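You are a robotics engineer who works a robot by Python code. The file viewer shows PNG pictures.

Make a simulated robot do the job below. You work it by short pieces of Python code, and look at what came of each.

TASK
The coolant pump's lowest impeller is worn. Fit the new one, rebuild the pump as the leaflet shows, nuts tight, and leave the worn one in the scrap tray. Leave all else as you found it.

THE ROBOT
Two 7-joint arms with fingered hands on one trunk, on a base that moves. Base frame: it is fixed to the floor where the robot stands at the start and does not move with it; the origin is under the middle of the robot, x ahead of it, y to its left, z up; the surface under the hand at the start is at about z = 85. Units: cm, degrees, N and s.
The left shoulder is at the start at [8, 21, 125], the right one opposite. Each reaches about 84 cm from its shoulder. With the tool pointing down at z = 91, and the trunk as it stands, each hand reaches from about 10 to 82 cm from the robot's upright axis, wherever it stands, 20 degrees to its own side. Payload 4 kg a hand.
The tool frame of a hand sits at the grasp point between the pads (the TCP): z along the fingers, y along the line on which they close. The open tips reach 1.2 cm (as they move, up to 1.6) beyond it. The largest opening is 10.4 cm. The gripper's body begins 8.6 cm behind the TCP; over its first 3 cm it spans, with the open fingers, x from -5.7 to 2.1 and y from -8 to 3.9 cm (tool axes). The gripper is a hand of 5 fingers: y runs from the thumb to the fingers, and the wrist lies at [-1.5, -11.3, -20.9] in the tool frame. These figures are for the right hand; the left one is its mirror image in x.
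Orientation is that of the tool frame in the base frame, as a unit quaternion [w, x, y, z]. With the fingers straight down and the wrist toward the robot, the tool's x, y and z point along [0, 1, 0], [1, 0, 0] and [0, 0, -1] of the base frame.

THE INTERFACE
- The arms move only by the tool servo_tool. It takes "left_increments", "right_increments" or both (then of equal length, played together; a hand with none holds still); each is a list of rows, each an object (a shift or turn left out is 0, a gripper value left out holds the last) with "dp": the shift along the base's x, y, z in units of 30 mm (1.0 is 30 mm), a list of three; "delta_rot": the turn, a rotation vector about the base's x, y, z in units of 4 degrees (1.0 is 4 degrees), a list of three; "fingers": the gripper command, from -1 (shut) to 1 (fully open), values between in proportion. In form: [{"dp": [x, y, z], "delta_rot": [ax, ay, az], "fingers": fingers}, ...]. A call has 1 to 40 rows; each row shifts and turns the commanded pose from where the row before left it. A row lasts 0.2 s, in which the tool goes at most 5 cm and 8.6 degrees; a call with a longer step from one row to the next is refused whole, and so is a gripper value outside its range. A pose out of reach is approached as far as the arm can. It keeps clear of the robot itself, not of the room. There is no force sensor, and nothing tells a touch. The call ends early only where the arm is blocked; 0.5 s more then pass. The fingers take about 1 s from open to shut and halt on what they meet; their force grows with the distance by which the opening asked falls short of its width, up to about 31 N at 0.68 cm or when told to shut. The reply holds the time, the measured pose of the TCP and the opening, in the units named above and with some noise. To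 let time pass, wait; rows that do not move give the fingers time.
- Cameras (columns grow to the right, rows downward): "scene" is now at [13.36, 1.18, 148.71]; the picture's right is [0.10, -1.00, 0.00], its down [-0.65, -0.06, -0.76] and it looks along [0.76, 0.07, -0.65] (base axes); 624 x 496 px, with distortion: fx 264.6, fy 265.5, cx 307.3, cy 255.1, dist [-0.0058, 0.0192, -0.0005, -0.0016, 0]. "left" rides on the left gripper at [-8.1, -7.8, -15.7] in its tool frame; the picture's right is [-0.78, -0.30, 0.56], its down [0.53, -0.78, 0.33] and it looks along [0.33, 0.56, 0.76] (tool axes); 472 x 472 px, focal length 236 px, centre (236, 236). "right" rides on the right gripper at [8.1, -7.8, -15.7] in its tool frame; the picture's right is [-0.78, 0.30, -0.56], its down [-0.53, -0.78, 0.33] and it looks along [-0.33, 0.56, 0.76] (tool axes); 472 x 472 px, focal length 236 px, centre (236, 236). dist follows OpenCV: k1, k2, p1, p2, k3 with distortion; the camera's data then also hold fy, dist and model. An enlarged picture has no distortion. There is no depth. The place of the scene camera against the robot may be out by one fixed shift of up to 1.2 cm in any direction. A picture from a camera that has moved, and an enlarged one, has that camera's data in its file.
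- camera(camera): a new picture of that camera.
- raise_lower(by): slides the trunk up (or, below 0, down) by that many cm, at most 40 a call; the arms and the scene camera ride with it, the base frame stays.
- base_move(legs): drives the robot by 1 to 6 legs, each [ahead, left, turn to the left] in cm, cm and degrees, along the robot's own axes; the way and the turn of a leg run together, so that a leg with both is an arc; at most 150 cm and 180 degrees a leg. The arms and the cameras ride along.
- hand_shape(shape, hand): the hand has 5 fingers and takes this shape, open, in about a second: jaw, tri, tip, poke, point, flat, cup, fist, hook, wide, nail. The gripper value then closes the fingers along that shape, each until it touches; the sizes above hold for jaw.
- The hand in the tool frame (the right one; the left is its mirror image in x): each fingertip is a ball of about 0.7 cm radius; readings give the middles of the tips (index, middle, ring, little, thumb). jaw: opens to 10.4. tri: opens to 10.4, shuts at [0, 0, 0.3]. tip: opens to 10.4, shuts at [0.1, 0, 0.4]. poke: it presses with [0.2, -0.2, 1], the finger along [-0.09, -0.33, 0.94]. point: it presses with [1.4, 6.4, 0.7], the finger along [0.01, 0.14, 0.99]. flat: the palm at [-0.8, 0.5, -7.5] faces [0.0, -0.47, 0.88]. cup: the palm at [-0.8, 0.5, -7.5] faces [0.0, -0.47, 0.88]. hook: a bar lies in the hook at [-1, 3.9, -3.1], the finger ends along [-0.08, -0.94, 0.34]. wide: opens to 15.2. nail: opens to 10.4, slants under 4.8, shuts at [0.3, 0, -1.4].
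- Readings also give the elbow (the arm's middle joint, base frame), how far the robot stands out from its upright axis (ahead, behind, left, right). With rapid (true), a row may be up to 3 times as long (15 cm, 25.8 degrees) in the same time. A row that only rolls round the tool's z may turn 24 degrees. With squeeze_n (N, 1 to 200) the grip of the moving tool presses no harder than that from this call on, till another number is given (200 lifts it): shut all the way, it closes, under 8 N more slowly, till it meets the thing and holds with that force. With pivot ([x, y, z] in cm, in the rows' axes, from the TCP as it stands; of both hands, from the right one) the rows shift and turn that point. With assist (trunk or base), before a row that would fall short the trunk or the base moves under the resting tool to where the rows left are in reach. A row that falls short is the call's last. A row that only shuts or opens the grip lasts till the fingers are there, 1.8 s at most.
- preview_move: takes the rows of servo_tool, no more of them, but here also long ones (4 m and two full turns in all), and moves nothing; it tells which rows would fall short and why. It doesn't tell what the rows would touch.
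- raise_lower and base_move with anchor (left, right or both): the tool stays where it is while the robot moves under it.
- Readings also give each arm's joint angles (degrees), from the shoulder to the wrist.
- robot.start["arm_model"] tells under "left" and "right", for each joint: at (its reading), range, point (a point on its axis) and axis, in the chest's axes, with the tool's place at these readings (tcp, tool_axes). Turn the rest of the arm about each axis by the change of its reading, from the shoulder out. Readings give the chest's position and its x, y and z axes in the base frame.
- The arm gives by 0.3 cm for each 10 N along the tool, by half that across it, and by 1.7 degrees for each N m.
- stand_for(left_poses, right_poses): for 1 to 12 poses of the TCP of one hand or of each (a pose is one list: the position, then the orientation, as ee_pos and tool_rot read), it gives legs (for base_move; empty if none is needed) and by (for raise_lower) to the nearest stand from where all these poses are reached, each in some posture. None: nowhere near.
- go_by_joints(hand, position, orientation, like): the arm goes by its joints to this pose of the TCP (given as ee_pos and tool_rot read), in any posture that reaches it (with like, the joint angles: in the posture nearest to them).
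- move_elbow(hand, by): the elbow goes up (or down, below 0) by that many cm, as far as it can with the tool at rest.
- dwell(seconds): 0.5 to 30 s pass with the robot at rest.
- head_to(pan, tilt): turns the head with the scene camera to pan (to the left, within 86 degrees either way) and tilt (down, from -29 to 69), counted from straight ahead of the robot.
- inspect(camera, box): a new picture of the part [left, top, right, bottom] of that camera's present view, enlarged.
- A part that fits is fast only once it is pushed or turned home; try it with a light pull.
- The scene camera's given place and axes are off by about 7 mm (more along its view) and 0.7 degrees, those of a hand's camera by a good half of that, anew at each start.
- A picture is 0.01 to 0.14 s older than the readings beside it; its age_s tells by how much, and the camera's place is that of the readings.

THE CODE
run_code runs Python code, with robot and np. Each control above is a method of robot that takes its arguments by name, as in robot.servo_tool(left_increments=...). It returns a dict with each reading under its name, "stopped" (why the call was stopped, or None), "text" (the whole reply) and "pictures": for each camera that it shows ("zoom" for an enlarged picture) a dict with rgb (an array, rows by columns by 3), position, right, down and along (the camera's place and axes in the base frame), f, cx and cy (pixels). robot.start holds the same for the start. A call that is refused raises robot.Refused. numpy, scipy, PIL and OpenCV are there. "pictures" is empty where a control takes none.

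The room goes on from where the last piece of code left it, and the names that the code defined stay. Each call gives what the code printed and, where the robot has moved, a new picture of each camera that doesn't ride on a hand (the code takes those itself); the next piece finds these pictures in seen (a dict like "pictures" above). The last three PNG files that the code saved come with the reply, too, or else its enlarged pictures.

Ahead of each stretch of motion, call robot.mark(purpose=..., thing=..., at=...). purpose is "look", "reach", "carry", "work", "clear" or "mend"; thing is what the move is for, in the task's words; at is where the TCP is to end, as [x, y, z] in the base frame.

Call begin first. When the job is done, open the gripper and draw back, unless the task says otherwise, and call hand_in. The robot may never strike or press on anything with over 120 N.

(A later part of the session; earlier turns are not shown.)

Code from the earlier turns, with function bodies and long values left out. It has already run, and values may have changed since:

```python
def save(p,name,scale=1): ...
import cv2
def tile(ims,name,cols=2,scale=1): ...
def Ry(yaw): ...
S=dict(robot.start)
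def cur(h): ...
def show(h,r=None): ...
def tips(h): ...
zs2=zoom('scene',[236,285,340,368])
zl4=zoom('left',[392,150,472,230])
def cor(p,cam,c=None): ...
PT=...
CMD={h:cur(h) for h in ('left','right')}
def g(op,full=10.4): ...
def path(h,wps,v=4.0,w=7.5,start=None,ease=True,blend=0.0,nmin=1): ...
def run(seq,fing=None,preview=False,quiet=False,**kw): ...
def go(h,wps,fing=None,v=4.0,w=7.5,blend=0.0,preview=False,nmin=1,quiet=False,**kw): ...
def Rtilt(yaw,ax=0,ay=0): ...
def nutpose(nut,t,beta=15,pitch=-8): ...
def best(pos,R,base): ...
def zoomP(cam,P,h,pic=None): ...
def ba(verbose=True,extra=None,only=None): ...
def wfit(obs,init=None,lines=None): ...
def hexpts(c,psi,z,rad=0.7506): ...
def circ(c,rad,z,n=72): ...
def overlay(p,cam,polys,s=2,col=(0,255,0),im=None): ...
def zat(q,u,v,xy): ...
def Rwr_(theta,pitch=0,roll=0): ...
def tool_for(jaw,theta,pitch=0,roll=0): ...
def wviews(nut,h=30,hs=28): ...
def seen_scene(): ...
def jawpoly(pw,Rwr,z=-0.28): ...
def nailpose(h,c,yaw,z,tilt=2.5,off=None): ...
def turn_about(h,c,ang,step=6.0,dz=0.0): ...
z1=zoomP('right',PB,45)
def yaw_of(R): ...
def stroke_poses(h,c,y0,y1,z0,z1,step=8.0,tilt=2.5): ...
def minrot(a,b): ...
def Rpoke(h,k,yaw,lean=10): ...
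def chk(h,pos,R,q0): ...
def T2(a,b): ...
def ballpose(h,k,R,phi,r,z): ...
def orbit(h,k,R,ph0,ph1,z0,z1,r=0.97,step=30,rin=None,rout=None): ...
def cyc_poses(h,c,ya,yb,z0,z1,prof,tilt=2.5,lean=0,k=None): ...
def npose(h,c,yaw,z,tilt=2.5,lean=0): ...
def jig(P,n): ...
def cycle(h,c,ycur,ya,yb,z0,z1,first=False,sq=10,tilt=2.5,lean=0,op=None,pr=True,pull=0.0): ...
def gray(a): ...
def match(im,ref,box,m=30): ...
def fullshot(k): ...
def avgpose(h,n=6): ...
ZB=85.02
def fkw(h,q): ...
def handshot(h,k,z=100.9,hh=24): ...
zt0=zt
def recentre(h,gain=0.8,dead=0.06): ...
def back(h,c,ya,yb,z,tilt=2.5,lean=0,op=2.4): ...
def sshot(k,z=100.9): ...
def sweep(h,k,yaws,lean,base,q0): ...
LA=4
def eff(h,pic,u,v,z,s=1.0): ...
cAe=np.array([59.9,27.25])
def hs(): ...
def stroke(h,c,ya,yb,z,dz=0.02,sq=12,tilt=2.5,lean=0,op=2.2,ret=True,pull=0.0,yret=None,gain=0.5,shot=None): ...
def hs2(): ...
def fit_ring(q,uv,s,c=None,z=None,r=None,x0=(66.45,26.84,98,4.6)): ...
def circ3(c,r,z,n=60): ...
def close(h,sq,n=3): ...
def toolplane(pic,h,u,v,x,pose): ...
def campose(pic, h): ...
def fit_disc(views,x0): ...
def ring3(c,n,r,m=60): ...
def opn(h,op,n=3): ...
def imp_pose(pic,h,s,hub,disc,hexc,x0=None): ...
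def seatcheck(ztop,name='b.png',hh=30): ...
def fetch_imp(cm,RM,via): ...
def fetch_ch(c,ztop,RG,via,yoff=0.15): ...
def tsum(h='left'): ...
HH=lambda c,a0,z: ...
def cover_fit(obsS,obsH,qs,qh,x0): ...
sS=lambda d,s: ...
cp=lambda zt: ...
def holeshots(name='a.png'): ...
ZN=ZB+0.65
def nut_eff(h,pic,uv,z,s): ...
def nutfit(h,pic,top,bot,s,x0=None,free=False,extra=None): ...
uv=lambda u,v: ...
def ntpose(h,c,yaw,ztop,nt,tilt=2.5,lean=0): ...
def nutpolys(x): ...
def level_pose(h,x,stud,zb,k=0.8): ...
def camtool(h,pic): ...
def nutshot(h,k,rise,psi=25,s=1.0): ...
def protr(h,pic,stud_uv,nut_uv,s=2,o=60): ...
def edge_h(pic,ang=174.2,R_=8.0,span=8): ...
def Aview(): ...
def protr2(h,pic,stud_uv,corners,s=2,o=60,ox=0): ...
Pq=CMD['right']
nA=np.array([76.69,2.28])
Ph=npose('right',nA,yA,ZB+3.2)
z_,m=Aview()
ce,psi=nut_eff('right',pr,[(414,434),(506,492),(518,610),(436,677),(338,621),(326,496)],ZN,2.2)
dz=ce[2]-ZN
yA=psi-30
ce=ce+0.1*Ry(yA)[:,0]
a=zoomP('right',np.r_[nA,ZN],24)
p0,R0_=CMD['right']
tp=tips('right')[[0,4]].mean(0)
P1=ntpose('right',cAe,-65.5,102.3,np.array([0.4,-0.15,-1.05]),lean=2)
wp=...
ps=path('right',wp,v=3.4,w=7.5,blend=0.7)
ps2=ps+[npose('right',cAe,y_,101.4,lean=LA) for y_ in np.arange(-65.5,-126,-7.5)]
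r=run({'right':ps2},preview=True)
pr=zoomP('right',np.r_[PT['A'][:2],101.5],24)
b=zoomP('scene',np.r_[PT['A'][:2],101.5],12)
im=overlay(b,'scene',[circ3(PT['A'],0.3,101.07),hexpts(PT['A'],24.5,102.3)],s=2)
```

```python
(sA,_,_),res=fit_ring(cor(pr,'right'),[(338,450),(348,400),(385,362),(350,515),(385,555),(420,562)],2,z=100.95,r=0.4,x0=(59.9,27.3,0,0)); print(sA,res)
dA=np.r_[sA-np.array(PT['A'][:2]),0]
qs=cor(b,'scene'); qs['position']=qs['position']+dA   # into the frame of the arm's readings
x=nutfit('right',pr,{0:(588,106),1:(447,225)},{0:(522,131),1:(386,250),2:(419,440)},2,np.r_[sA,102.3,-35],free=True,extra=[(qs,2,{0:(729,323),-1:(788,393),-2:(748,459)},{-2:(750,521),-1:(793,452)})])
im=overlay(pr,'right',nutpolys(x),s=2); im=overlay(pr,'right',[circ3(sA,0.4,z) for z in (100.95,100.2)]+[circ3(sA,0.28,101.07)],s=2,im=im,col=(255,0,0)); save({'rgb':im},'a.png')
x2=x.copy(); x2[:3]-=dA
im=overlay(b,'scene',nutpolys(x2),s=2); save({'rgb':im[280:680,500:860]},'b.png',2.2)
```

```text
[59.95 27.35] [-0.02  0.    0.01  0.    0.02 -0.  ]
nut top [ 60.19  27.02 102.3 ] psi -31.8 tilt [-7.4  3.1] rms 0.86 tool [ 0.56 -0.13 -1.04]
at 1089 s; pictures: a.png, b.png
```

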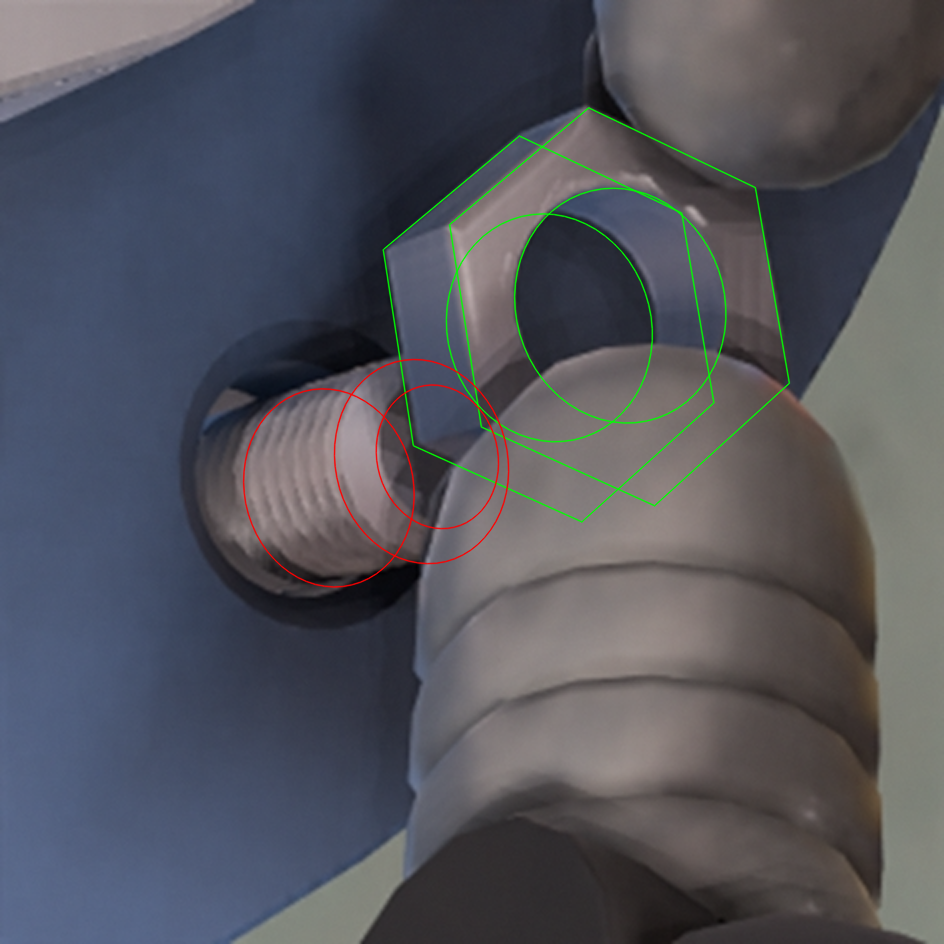

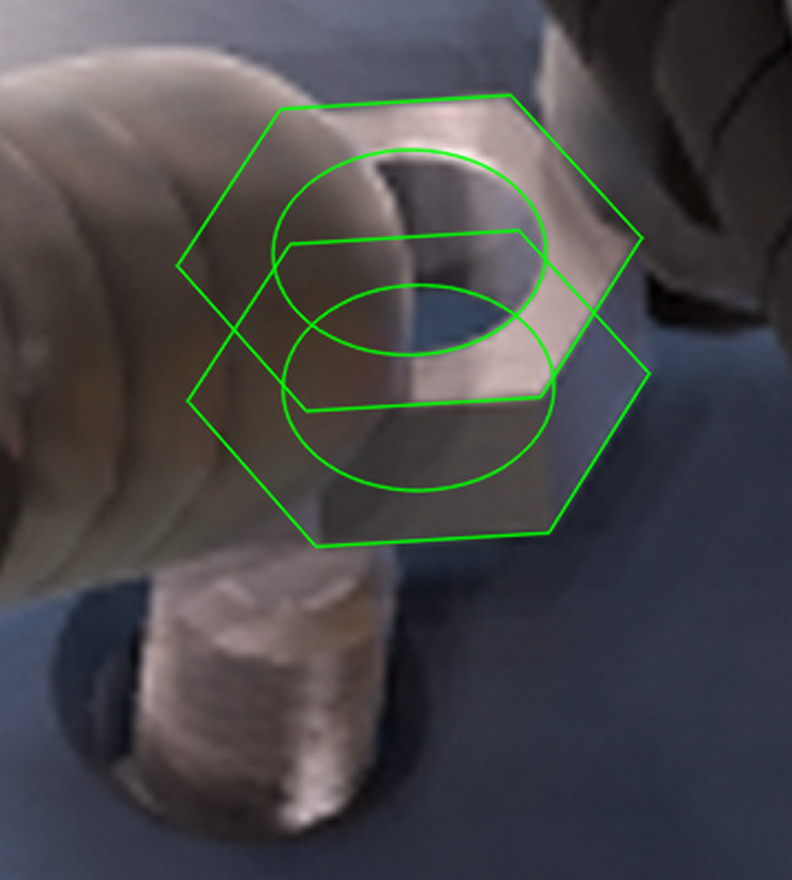

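```python
P2=level_pose('right',x,sA,101.17,0.8); print(P2[0],CMD['right'][0])
run({'right':path('right',[P2],v=1,w=3.5,ease=False,nmin=3)})
pr=zoomP('right',np.r_[PT['A'][:2],101.3],24); b=zoomP('scene',np.r_[PT['A'][:2],101.5],12)
im=overlay(pr,'right',[circ3(sA,0.4,100.95),circ3(sA,0.28,101.07)],s=2,col=(255,0,0)); im=overlay(pr,'right',[hexpts(sA,28,101.82)],s=2,im=im); save({'rgb':im},'a.png')
im=overlay(b,'scene',[hexpts(PT['A'],28,101.82),hexpts(PT['A'],28,101.17)],s=2); save({'rgb':im[300:700,470:830]},'b.png',2.2)
```

```text
[ 59.43  27.46 100.71] [ 59.61  27.01 101.23]
right t 1090.3 pos [ 59.46  27.25 100.77] yaw -65.4 tilt 9.6 open 0.69 q [-74.8, 75.5, 79.7, 82.6, -95.4, -75.9, 57.9] elbow [23.51, 41.06, 118.03] 
   meas-cmd [ 0.03 -0.21  0.06] [ 0.09  0.29 -0.24]
at 1090 s; pictures: scene, a.png, b.png
```

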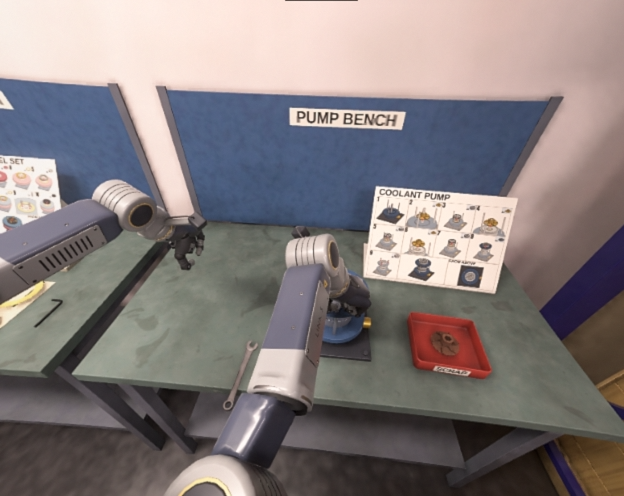

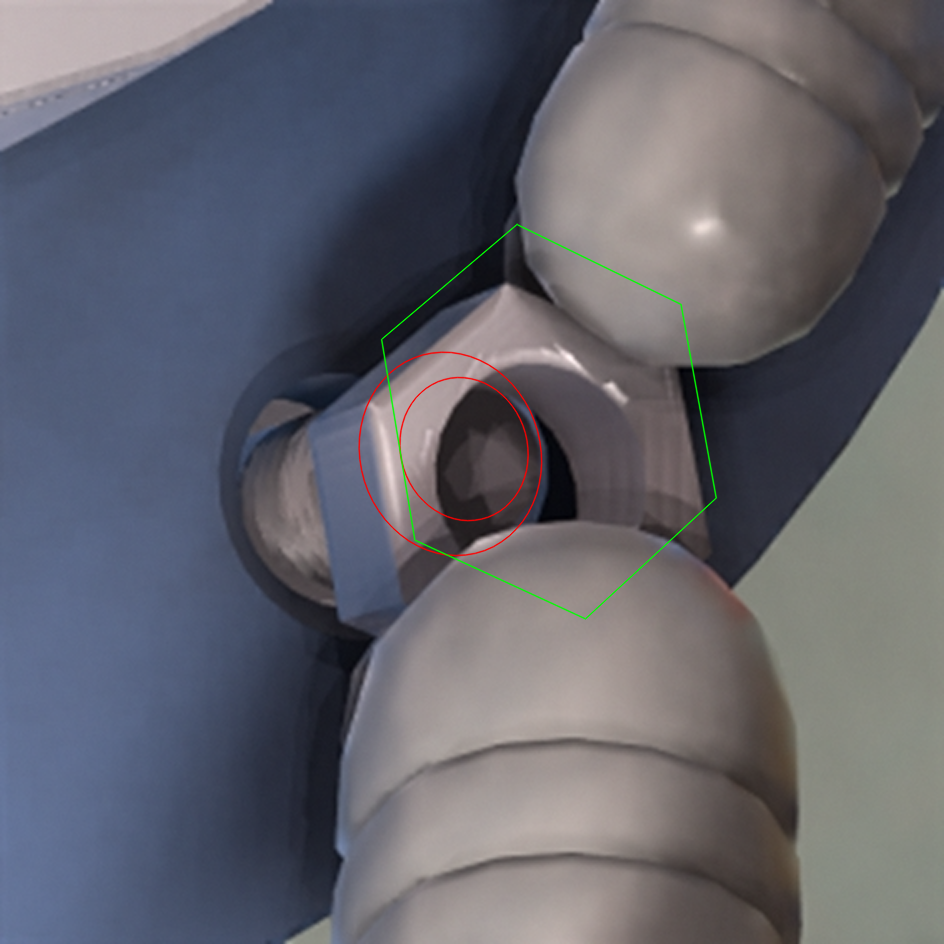

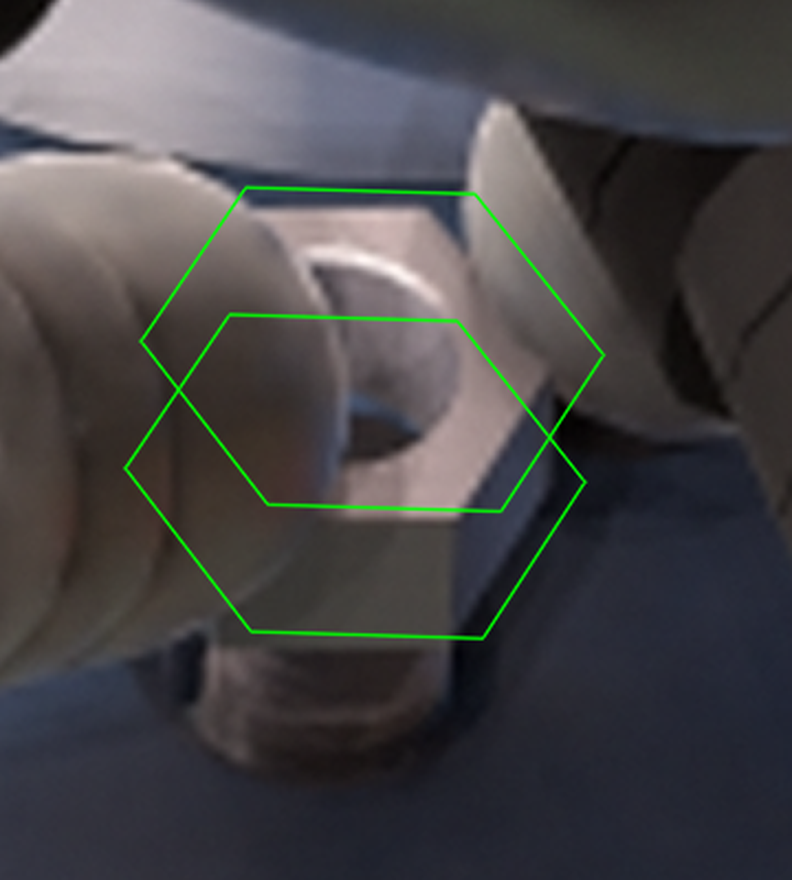

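```python
p2,R2=CMD['right']
run({'right':[(p2+[0.08,-0.16,0],R2),(p2+[0.08,-0.16,-0.08],R2)]})
pr=zoomP('right',np.r_[PT['A'][:2],101.3],24); b=zoomP('scene',np.r_[PT['A'][:2],101.5],12)
im=overlay(pr,'right',[circ3(sA,0.4,100.95),circ3(sA,0.28,101.07)],s=2,col=(255,0,0)); im=overlay(pr,'right',[hexpts(sA,28,101.74)],s=2,im=im); save({'rgb':im},'a.png')
im=overlay(b,'scene',[hexpts(PT['A'],28,101.74),hexpts(PT['A'],28,101.09)],s=2); save({'rgb':im[300:700,470:830]},'b.png',2.2)
```

```text
right t 1091.2 pos [ 59.59  27.22 100.62] yaw -65.4 tilt 9.6 open 0.69 q [-74.6, 75.3, 79.8, 82.6, -95.2, -75.8, 57.8] elbow [23.34, 41.35, 117.92] 
   meas-cmd [ 0.08 -0.08 -0.01] [ 0.09  0.29 -0.24]
at 1091 s; pictures: scene, a.png, b.png
```

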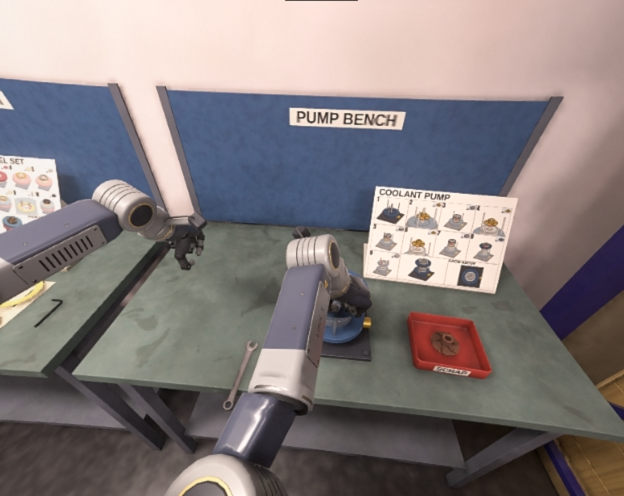

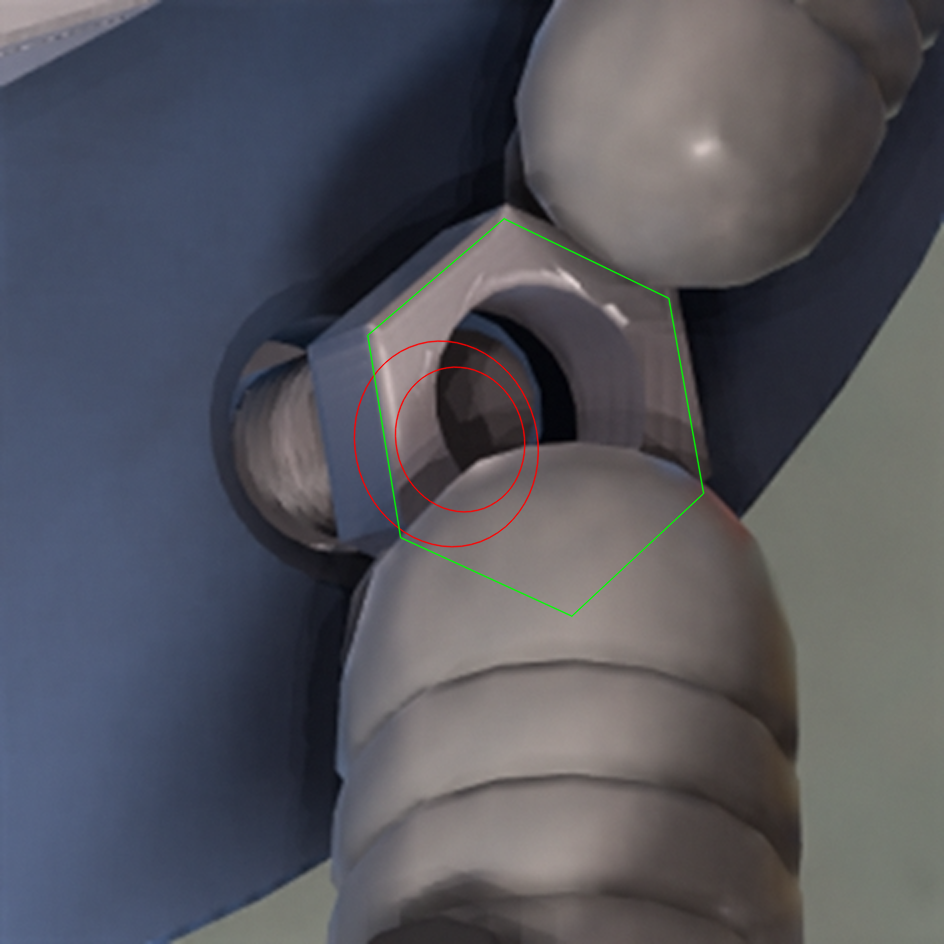

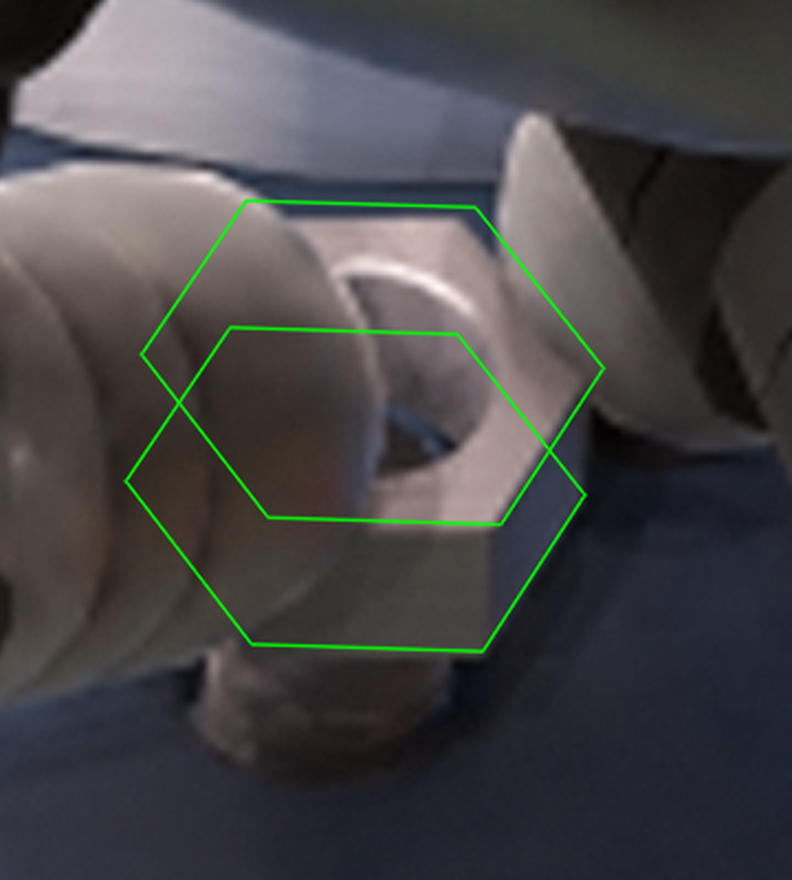

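```python
p2,R2=CMD['right']
run({'right':[(p2+[0.04,-0.01,-d],R2) for d in (0.1,0.22,0.34,0.43)]}); print(S['right_fingertips'])
pr=zoomP('right',np.r_[PT['A'][:2],101.3],24); b=zoomP('scene',np.r_[PT['A'][:2],101.5],12)
im=overlay(pr,'right',[hexpts(sA,28,101.31),circ3(sA,0.28,101.07)],s=2); save({'rgb':im},'a.png')
im=overlay(b,'scene',[hexpts(PT['A'],28,101.31),hexpts(PT['A'],28,100.66)],s=2); save({'rgb':im[320:720,470:830]},'b.png',2.2)
```

```text
right t 1092.1 pos [ 59.53  27.28 100.39] yaw -65.4 tilt 9.6 open 0.73 q [-74.4, 74.9, 79.9, 82.3, -94.9, -75.4, 58.1] elbow [23.49, 41.28, 117.83] 
   meas-cmd [-0.02 -0.01  0.19] [ 0.11  0.18 -0.24]
[[0.41, 0.88, -1.46], [-0.81, -0.15, -5.96], [-2.46, -0.41, -6.49], [-3.75, -0.42, -7.13], [0.14, -1.35, -1.55]]
at 1092 s; pictures: scene, a.png, b.png
```

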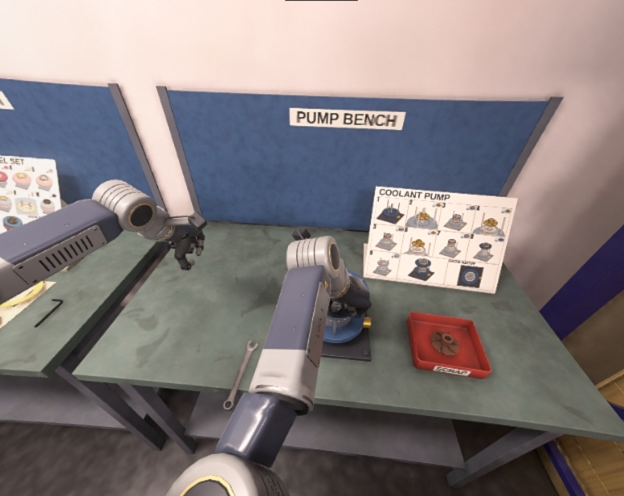

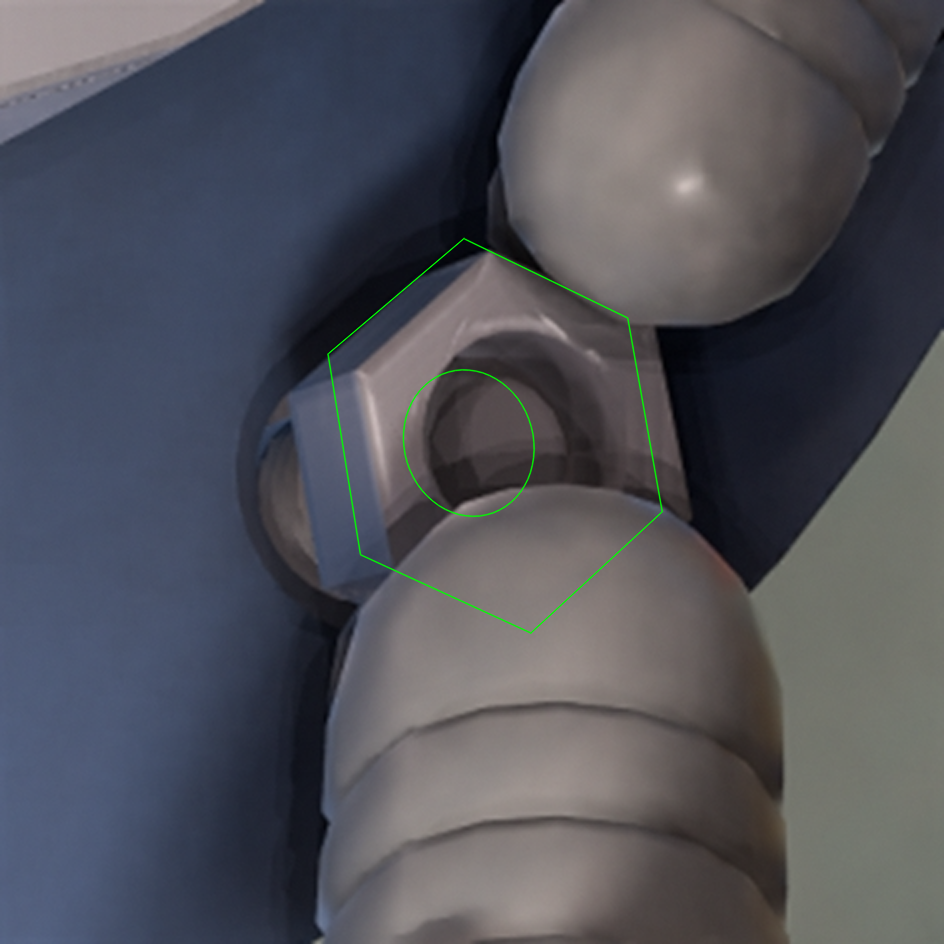

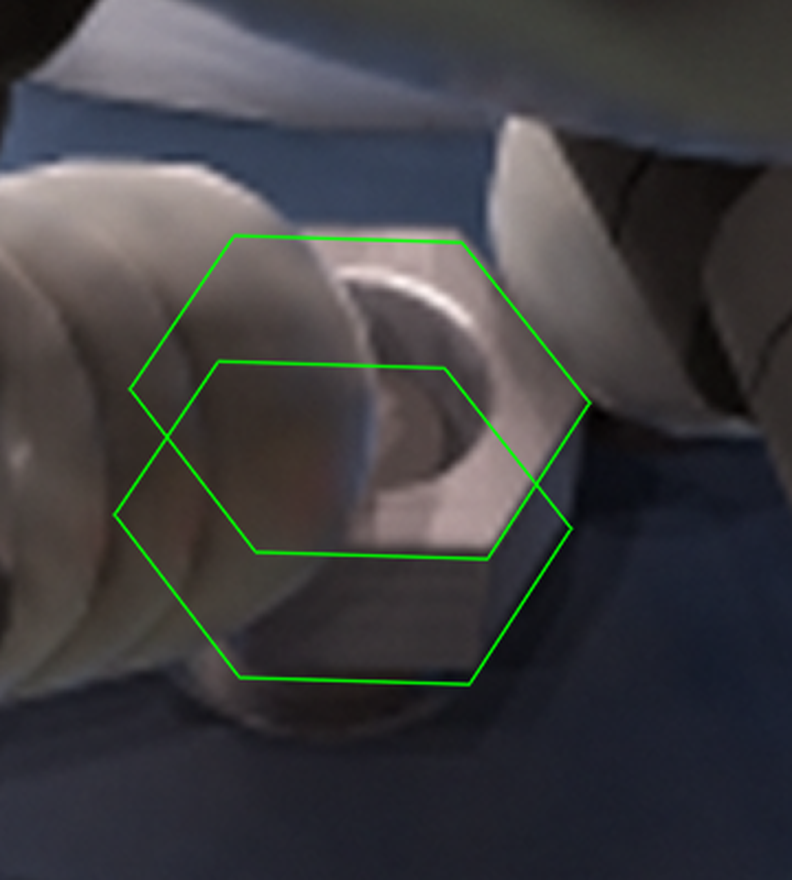

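```python
robot.mark(purpose='work',thing='nut',at=[59.6,27.2,100.1])
cAe=np.array([59.9,27.28])
CMD['right']=(CMD['right'][0]+[0.03,-0.08,0.08],CMD['right'][1])
p2,R2=CMD['right']; Pn=npose('right',cAe,-65,101.5,lean=LA)
run({'right':[(p2,R2)]+path('right',[Pn],v=1,w=4,ease=False,nmin=2)},{'right':g(2.2)})
za_=101.5; shots=[nutshot('right','A',0)]
for i in range(4):
    r=stroke('right',cAe,-65,-125,za_,dz=-0.04,sq=10,lean=LA); za_-=0.03
    shots.append(nutshot('right','A',0))
    if r['stopped']: break
tile([s_['rgb'][40:400,60:420] for s_ in shots],'a.png',cols=3,scale=1.3)
```

```text
right t 1094.0 pos [ 59.66  27.08 100.01] yaw -65.2 tilt 4.5 open 2.22 q [-74.7, 72.7, 78.1, 79.2, -98.4, -76.7, 60.9] elbow [23.39, 40.76, 116.61] 
   meas-cmd [-0.01 -0.05 -0.06] [-0.23  0.11 -0.18]
t 1098.7 corr [-0.01 -0.05 -0.06] now [ 0.   -0.06  0.03] open 2.23 stop None
t 1103.2 corr [ 0.   -0.06  0.03] now [ 0.06  0.06 -0.1 ] open 2.31 stop None
t 1107.8 corr [ 0.06  0.06 -0.1 ] now [-0.03  0.06  0.08] open 2.25 stop None
t 1112.5 corr [-0.03  0.06  0.08] now [0.04 0.01 0.08] open 2.21 stop None
at 1112 s; pictures: scene, a.png
```

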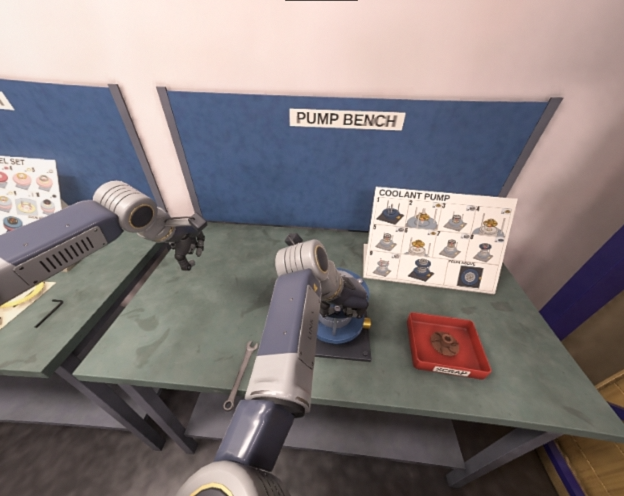

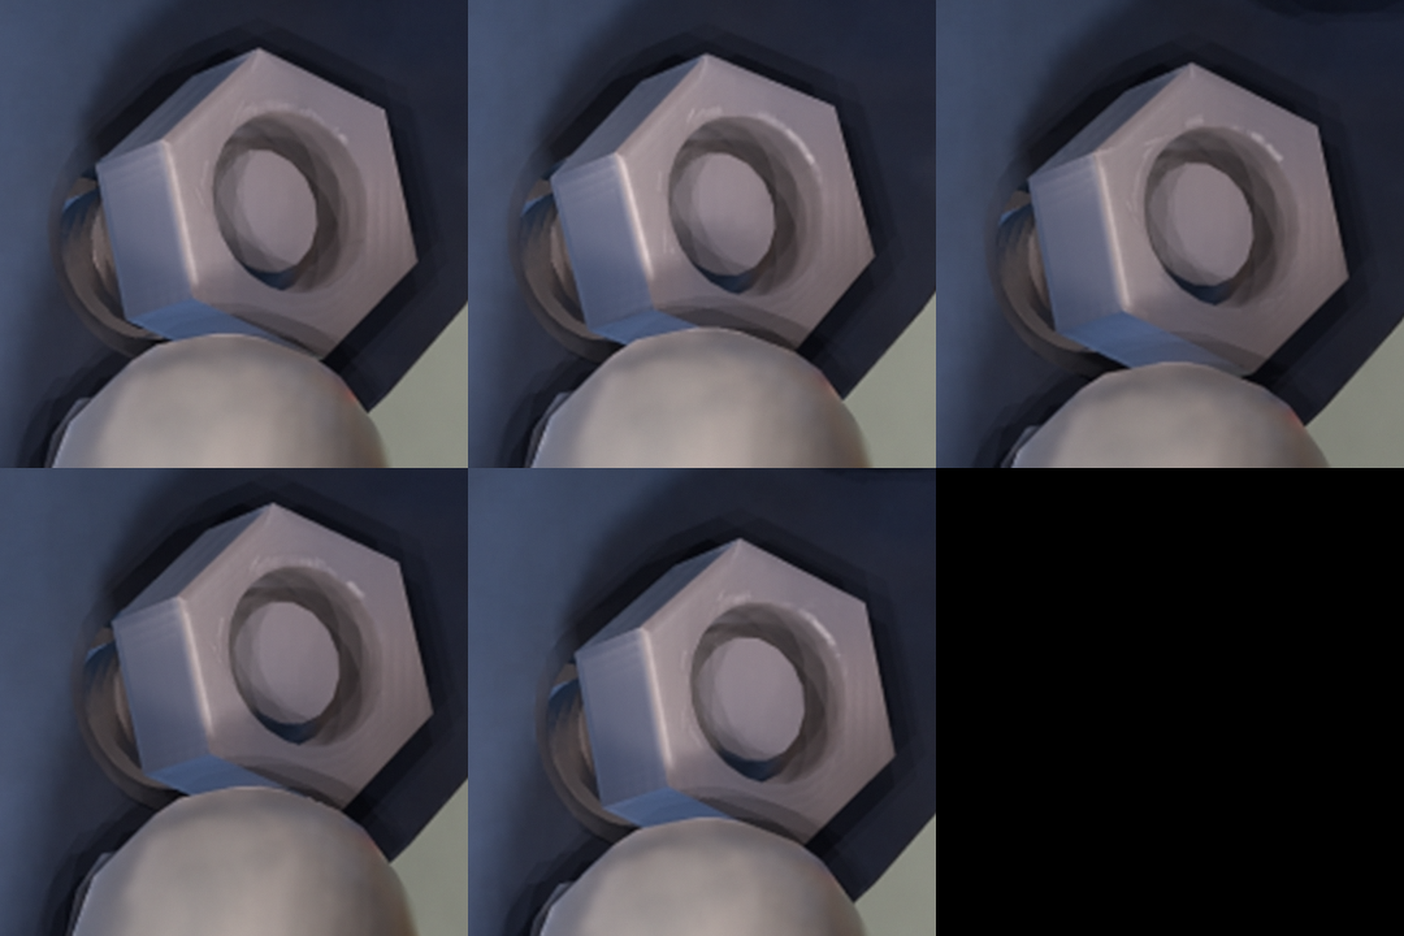

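```python
shots=[]
for i in range(17):
    r=stroke('right',cAe,-65,-125,za_,dz=-0.02,sq=12,lean=LA); za_=max(za_-0.02,101.22)
    shots.append(nutshot('right','A',0))
    if r['stopped']: break
tile([s_['rgb'][40:400,60:420] for s_ in shots],'b.png',cols=6,scale=0.8)
tile([s_['rgb'][60:420,60:420] for s_ in shots[-2:]],'a.png',cols=2,scale=2)
```

```text
t 1117.2 corr [0.04 0.01 0.08] now [ 0.07 -0.    0.11] open 2.28 stop None
t 1121.8 corr [ 0.07 -0.    0.11] now [ 0.13  0.14 -0.01] open 2.2 stop None
t 1126.5 corr [ 0.13  0.14 -0.01] now [-0.03 -0.09 -0.05] open 2.26 stop None
t 1130.9 corr [-0.03 -0.09 -0.05] now [ 0.01 -0.01  0.07] open 2.26 stop None
t 1135.1 corr [ 0.01 -0.01  0.07] now [-0.14 -0.01  0.1 ] open 2.26 stop None
t 1139.3 corr [-0.14 -0.01  0.1 ] now [ 0.   -0.    0.13] open 2.25 stop None
t 1143.8 corr [ 0.   -0.    0.13] now [ 0.08  0.01 -0.09] open 2.35 stop None
t 1148.3 corr [ 0.08  0.01 -0.09] now [ 0.13 -0.21  0.12] open 2.17 stop None
t 1152.8 corr [ 0.13 -0.21  0.12] now [-0.02  0.13 -0.1 ] open 2.23 stop None
t 1157.4 corr [-0.02  0.13 -0.1 ] now [ 0.01  0.1  -0.  ] open 2.14 stop None
t 1161.7 corr [ 0.01  0.1  -0.  ] now [-0.07  0.06  0.16] open 2.2 stop None
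t 1166.1 corr [-0.07  0.06  0.16] now [ 0.02 -0.04 -0.03] open 2.2 stop None
t 1170.6 corr [ 0.02 -0.04 -0.03] now [ 0.07 -0.05 -0.02] open 2.23 stop None
t 1175.2 corr [ 0.07 -0.05 -0.02] now [ 0.04 -0.03  0.09] open 2.23 stop None
t 1179.8 corr [ 0.04 -0.03  0.09] now [ 0.01  0.04 -0.06] open 2.18 stop None
t 1184.1 corr [ 0.01  0.04 -0.06] now [ 0.09 -0.    0.16] open 2.29 stop None
t 1188.7 corr [ 0.09 -0.    0.16] now [ 0.02 -0.   -0.  ] open 2.24 stop None
at 1189 s; pictures: scene, b.png, a.png
```

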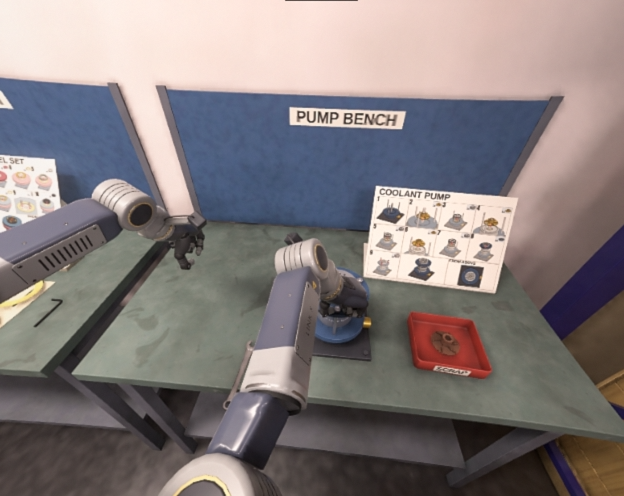

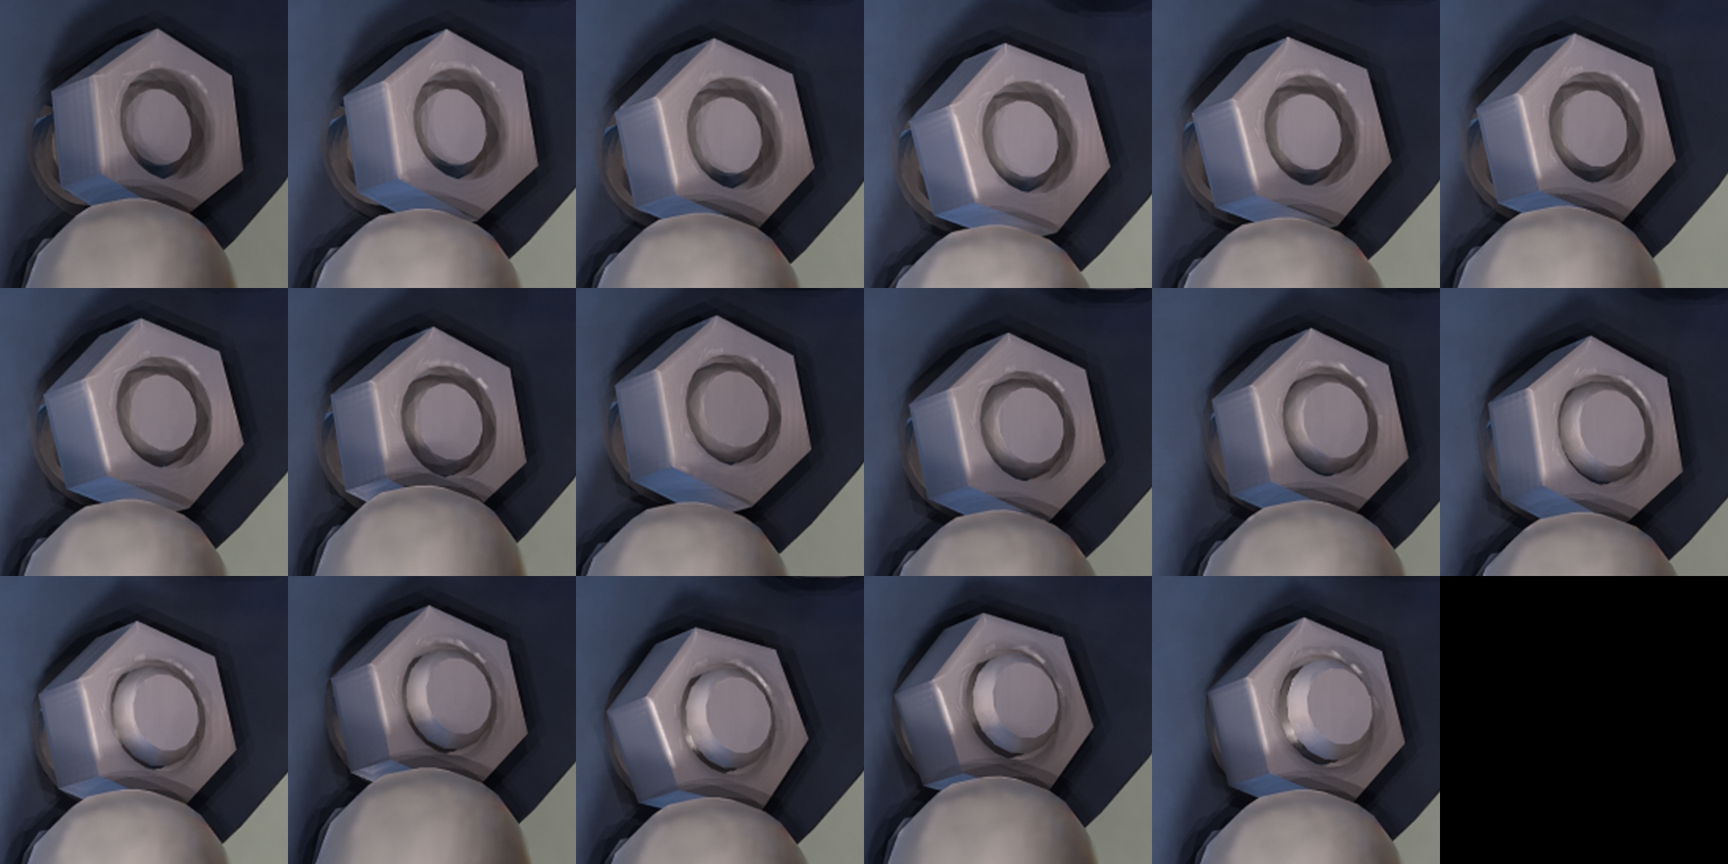

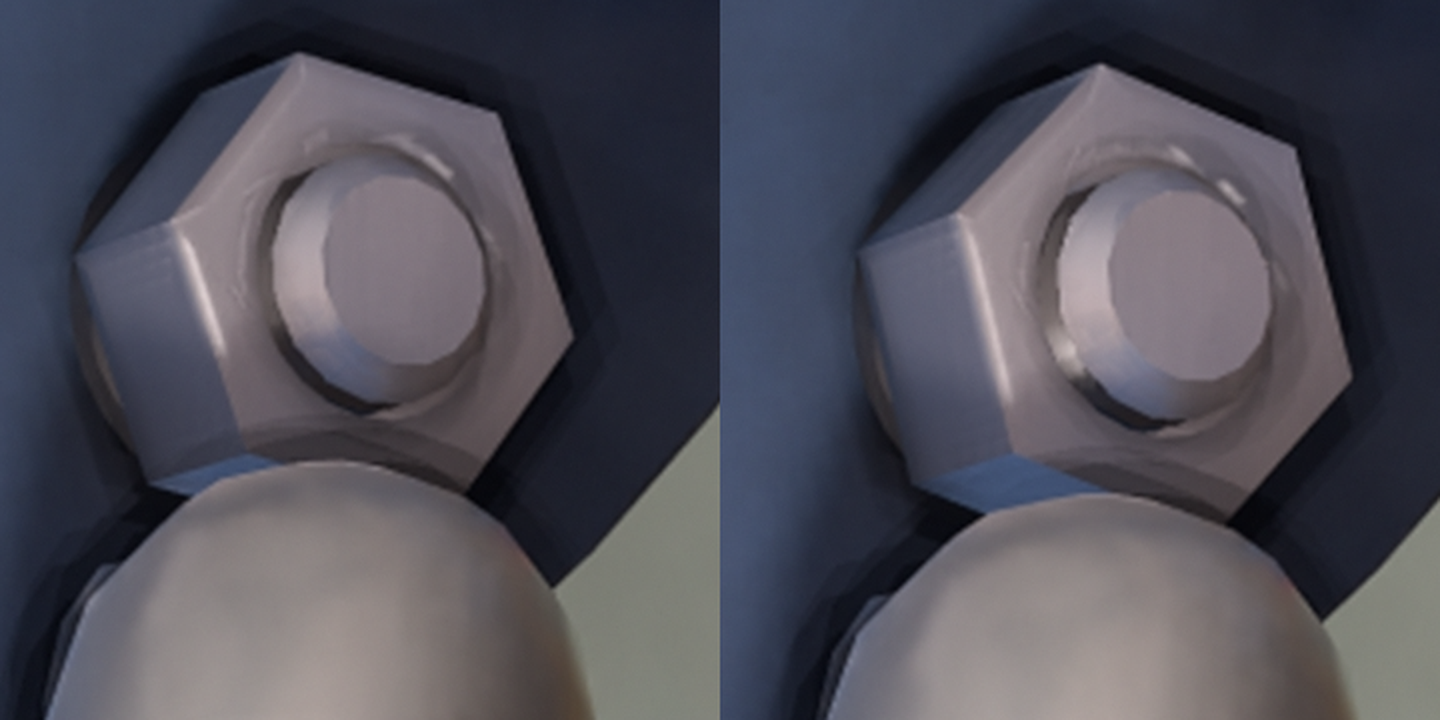

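```python
protr2('right',shots[-1],(1189,285),[(1296,147),(1012,453),(1352,378),(960,212)],ox=720)
def protr3(cam,pic,stud,corners):
    return protr2(cam,pic,stud,corners,s=1,o=0)
T=lambda pts,s,ox,oy,tx=0,ty=0:[((u-tx)/s+ox,(v-ty)/s+oy) for u,v in pts]
protr3('left',zl4,T([(522,299)],4,300,100)[0],T([(406,237),(628,413),(585,208),(446,440)],4,300,100))
protr3('scene',zt0,T([(1063,967)],4,220,160,720,720)[0],T([(908,945),(1215,1092),(1072,886),(1052,1135)],4,220,160,720,720))
save({'rgb':cv2.resize(zs2['rgb'][325:400,240:320],None,fx=10,fy=10,interpolation=cv2.INTER_CUBIC)},'a.png')
save({'rgb':cv2.resize(z1['rgb'][140:300,180:340],None,fx=5,fy=5,interpolation=cv2.INTER_CUBIC)},'b.png')
```

```text
protrusion 0.186 psi 31.9 r 0.754 miss 0.001
protrusion 0.266 psi 54.4 r 0.743 miss 0.012
protrusion 0.274 psi 55.4 r 0.747 miss 0.001
at 1189 s; pictures: a.png, b.png
```

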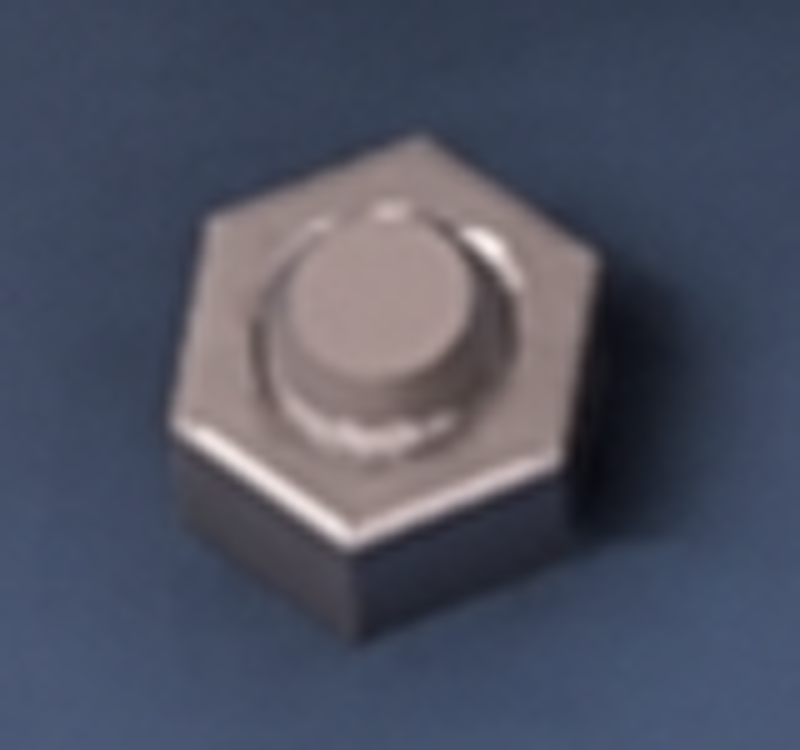

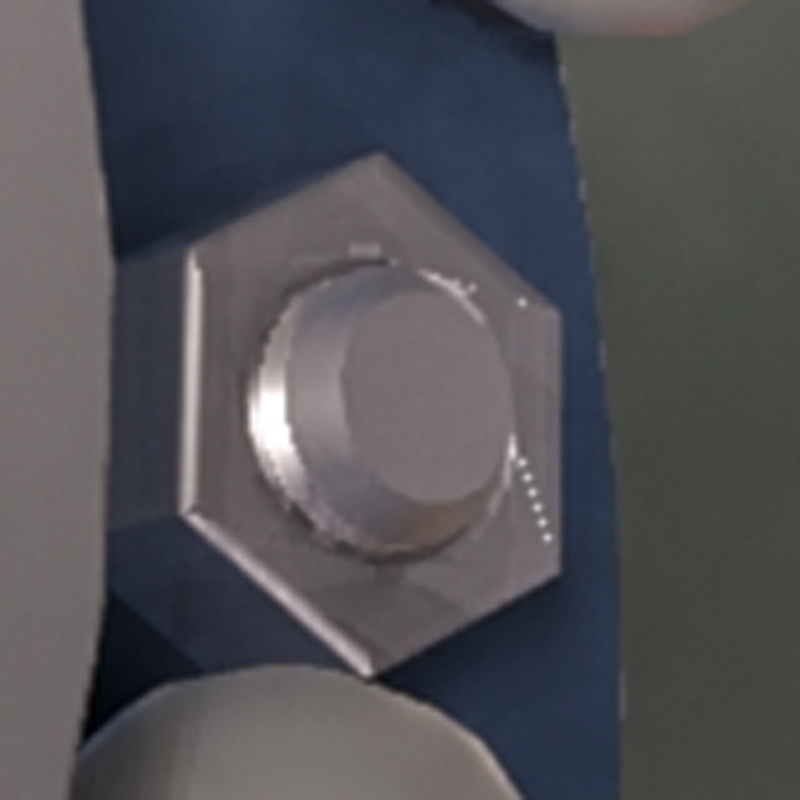

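```python
protr3('scene',zs2,T([(380,293)],10,240,325)[0],T([(420,133),(603,258),(563,465),(350,550),(170,425),(209,217)],10,240,325))
protr3('right',z1,T([(428,396)],5,180,140)[0],T([(380,150),(562,308),(560,576),(370,678),(180,513),(187,243)],5,180,140))
for i in range(3): stroke('right',cAe,-65,-125,za_,dz=-0.0,sq=14,lean=LA)
a=nutshot('right','A',0)
stroke('right',cAe,-65,-125,za_,dz=-0.0,sq=20,lean=LA)
b=nutshot('right','A',0)
tile([s_['rgb'][60:420,60:420] for s_ in (a,b)],'a.png',cols=2,scale=2)
```

```text
protrusion 0.286 psi 54.0 r 0.762 miss 0.006
protrusion 0.256 psi 18.7 r 0.762 miss 0.003
t 1193.4 corr [ 0.02 -0.   -0.  ] now [ 0.05 -0.02  0.03] open 2.24 stop None
t 1198.0 corr [ 0.05 -0.02  0.03] now [0.04 0.08 0.05] open 2.24 stop None
t 1202.6 corr [0.04 0.08 0.05] now [ 0.06 -0.09 -0.11] open 2.16 stop None
t 1207.0 corr [ 0.06 -0.09 -0.11] now [-0.16  0.1   0.07] open 2.24 stop None
at 1207 s; pictures: scene, a.png
```

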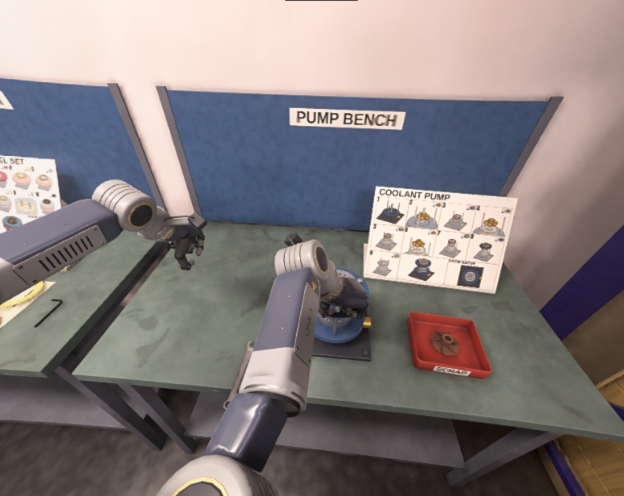

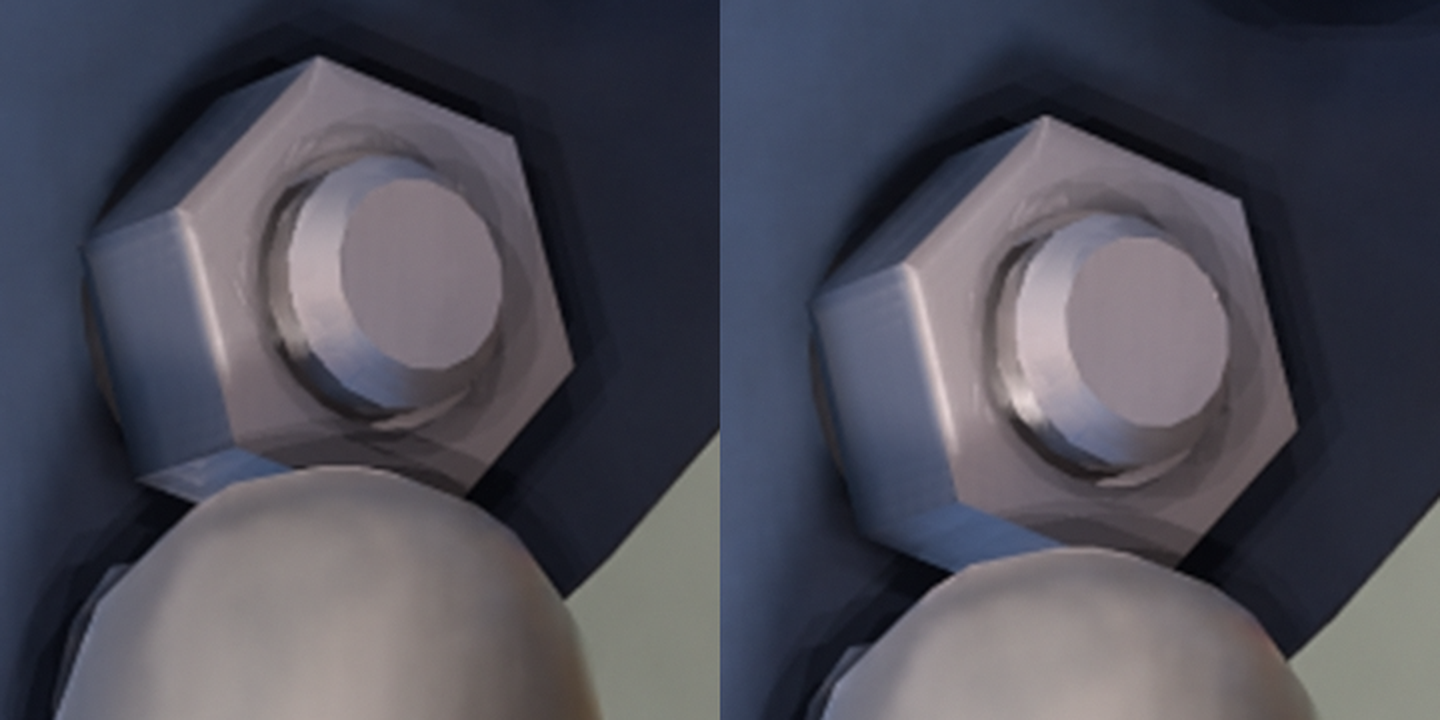

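```python
protr2('right',b,(1148,332),[(1241,199),(958,503),(1297,430),(906,263)],ox=720)
def firm(h,c,ya,yb,z,sq,lean=0,k='A'):
    """close, turn, take a picture while still gripping"""
    stroke(h,c,ya,yb,z,dz=0,sq=sq,lean=lean,ret=False); show(h); print(S[h+'_fingertips'][0],S[h+'_fingertips'][4])
    return nutshot(h,k,0)
a=firm('right',cAe,-65,-125,za_,22,LA)
b_,fb=back('right',cAe,-125,-65,za_,lean=LA,op=2.2); run({'right':b_},{'right':fb},quiet=True,rapid=True)
b=nutshot('right','A',0)
tile([s_['rgb'][60:420,60:420] for s_ in (a,b)],'a.png',cols=2,scale=2)
```

```text
protrusion 0.264 psi 31.9 r 0.748 miss 0.002
t 1210.2 corr [-0.16  0.1   0.07] now [-0.1  -0.13  0.14] open 0.38 stop None
right t 1210.2 pos [59.56 27.27 99.93] yaw -125.0 tilt 4.6 open 0.38 q [-54.6, 81.5, 83.0, 44.9, -108.8, -107.4, 126.4] elbow [32.83, 37.01, 121.48] 
[0.36, 0.99, -1.05] [0.1, -1.36, -1.41]
at 1212 s; pictures: scene, a.png
```

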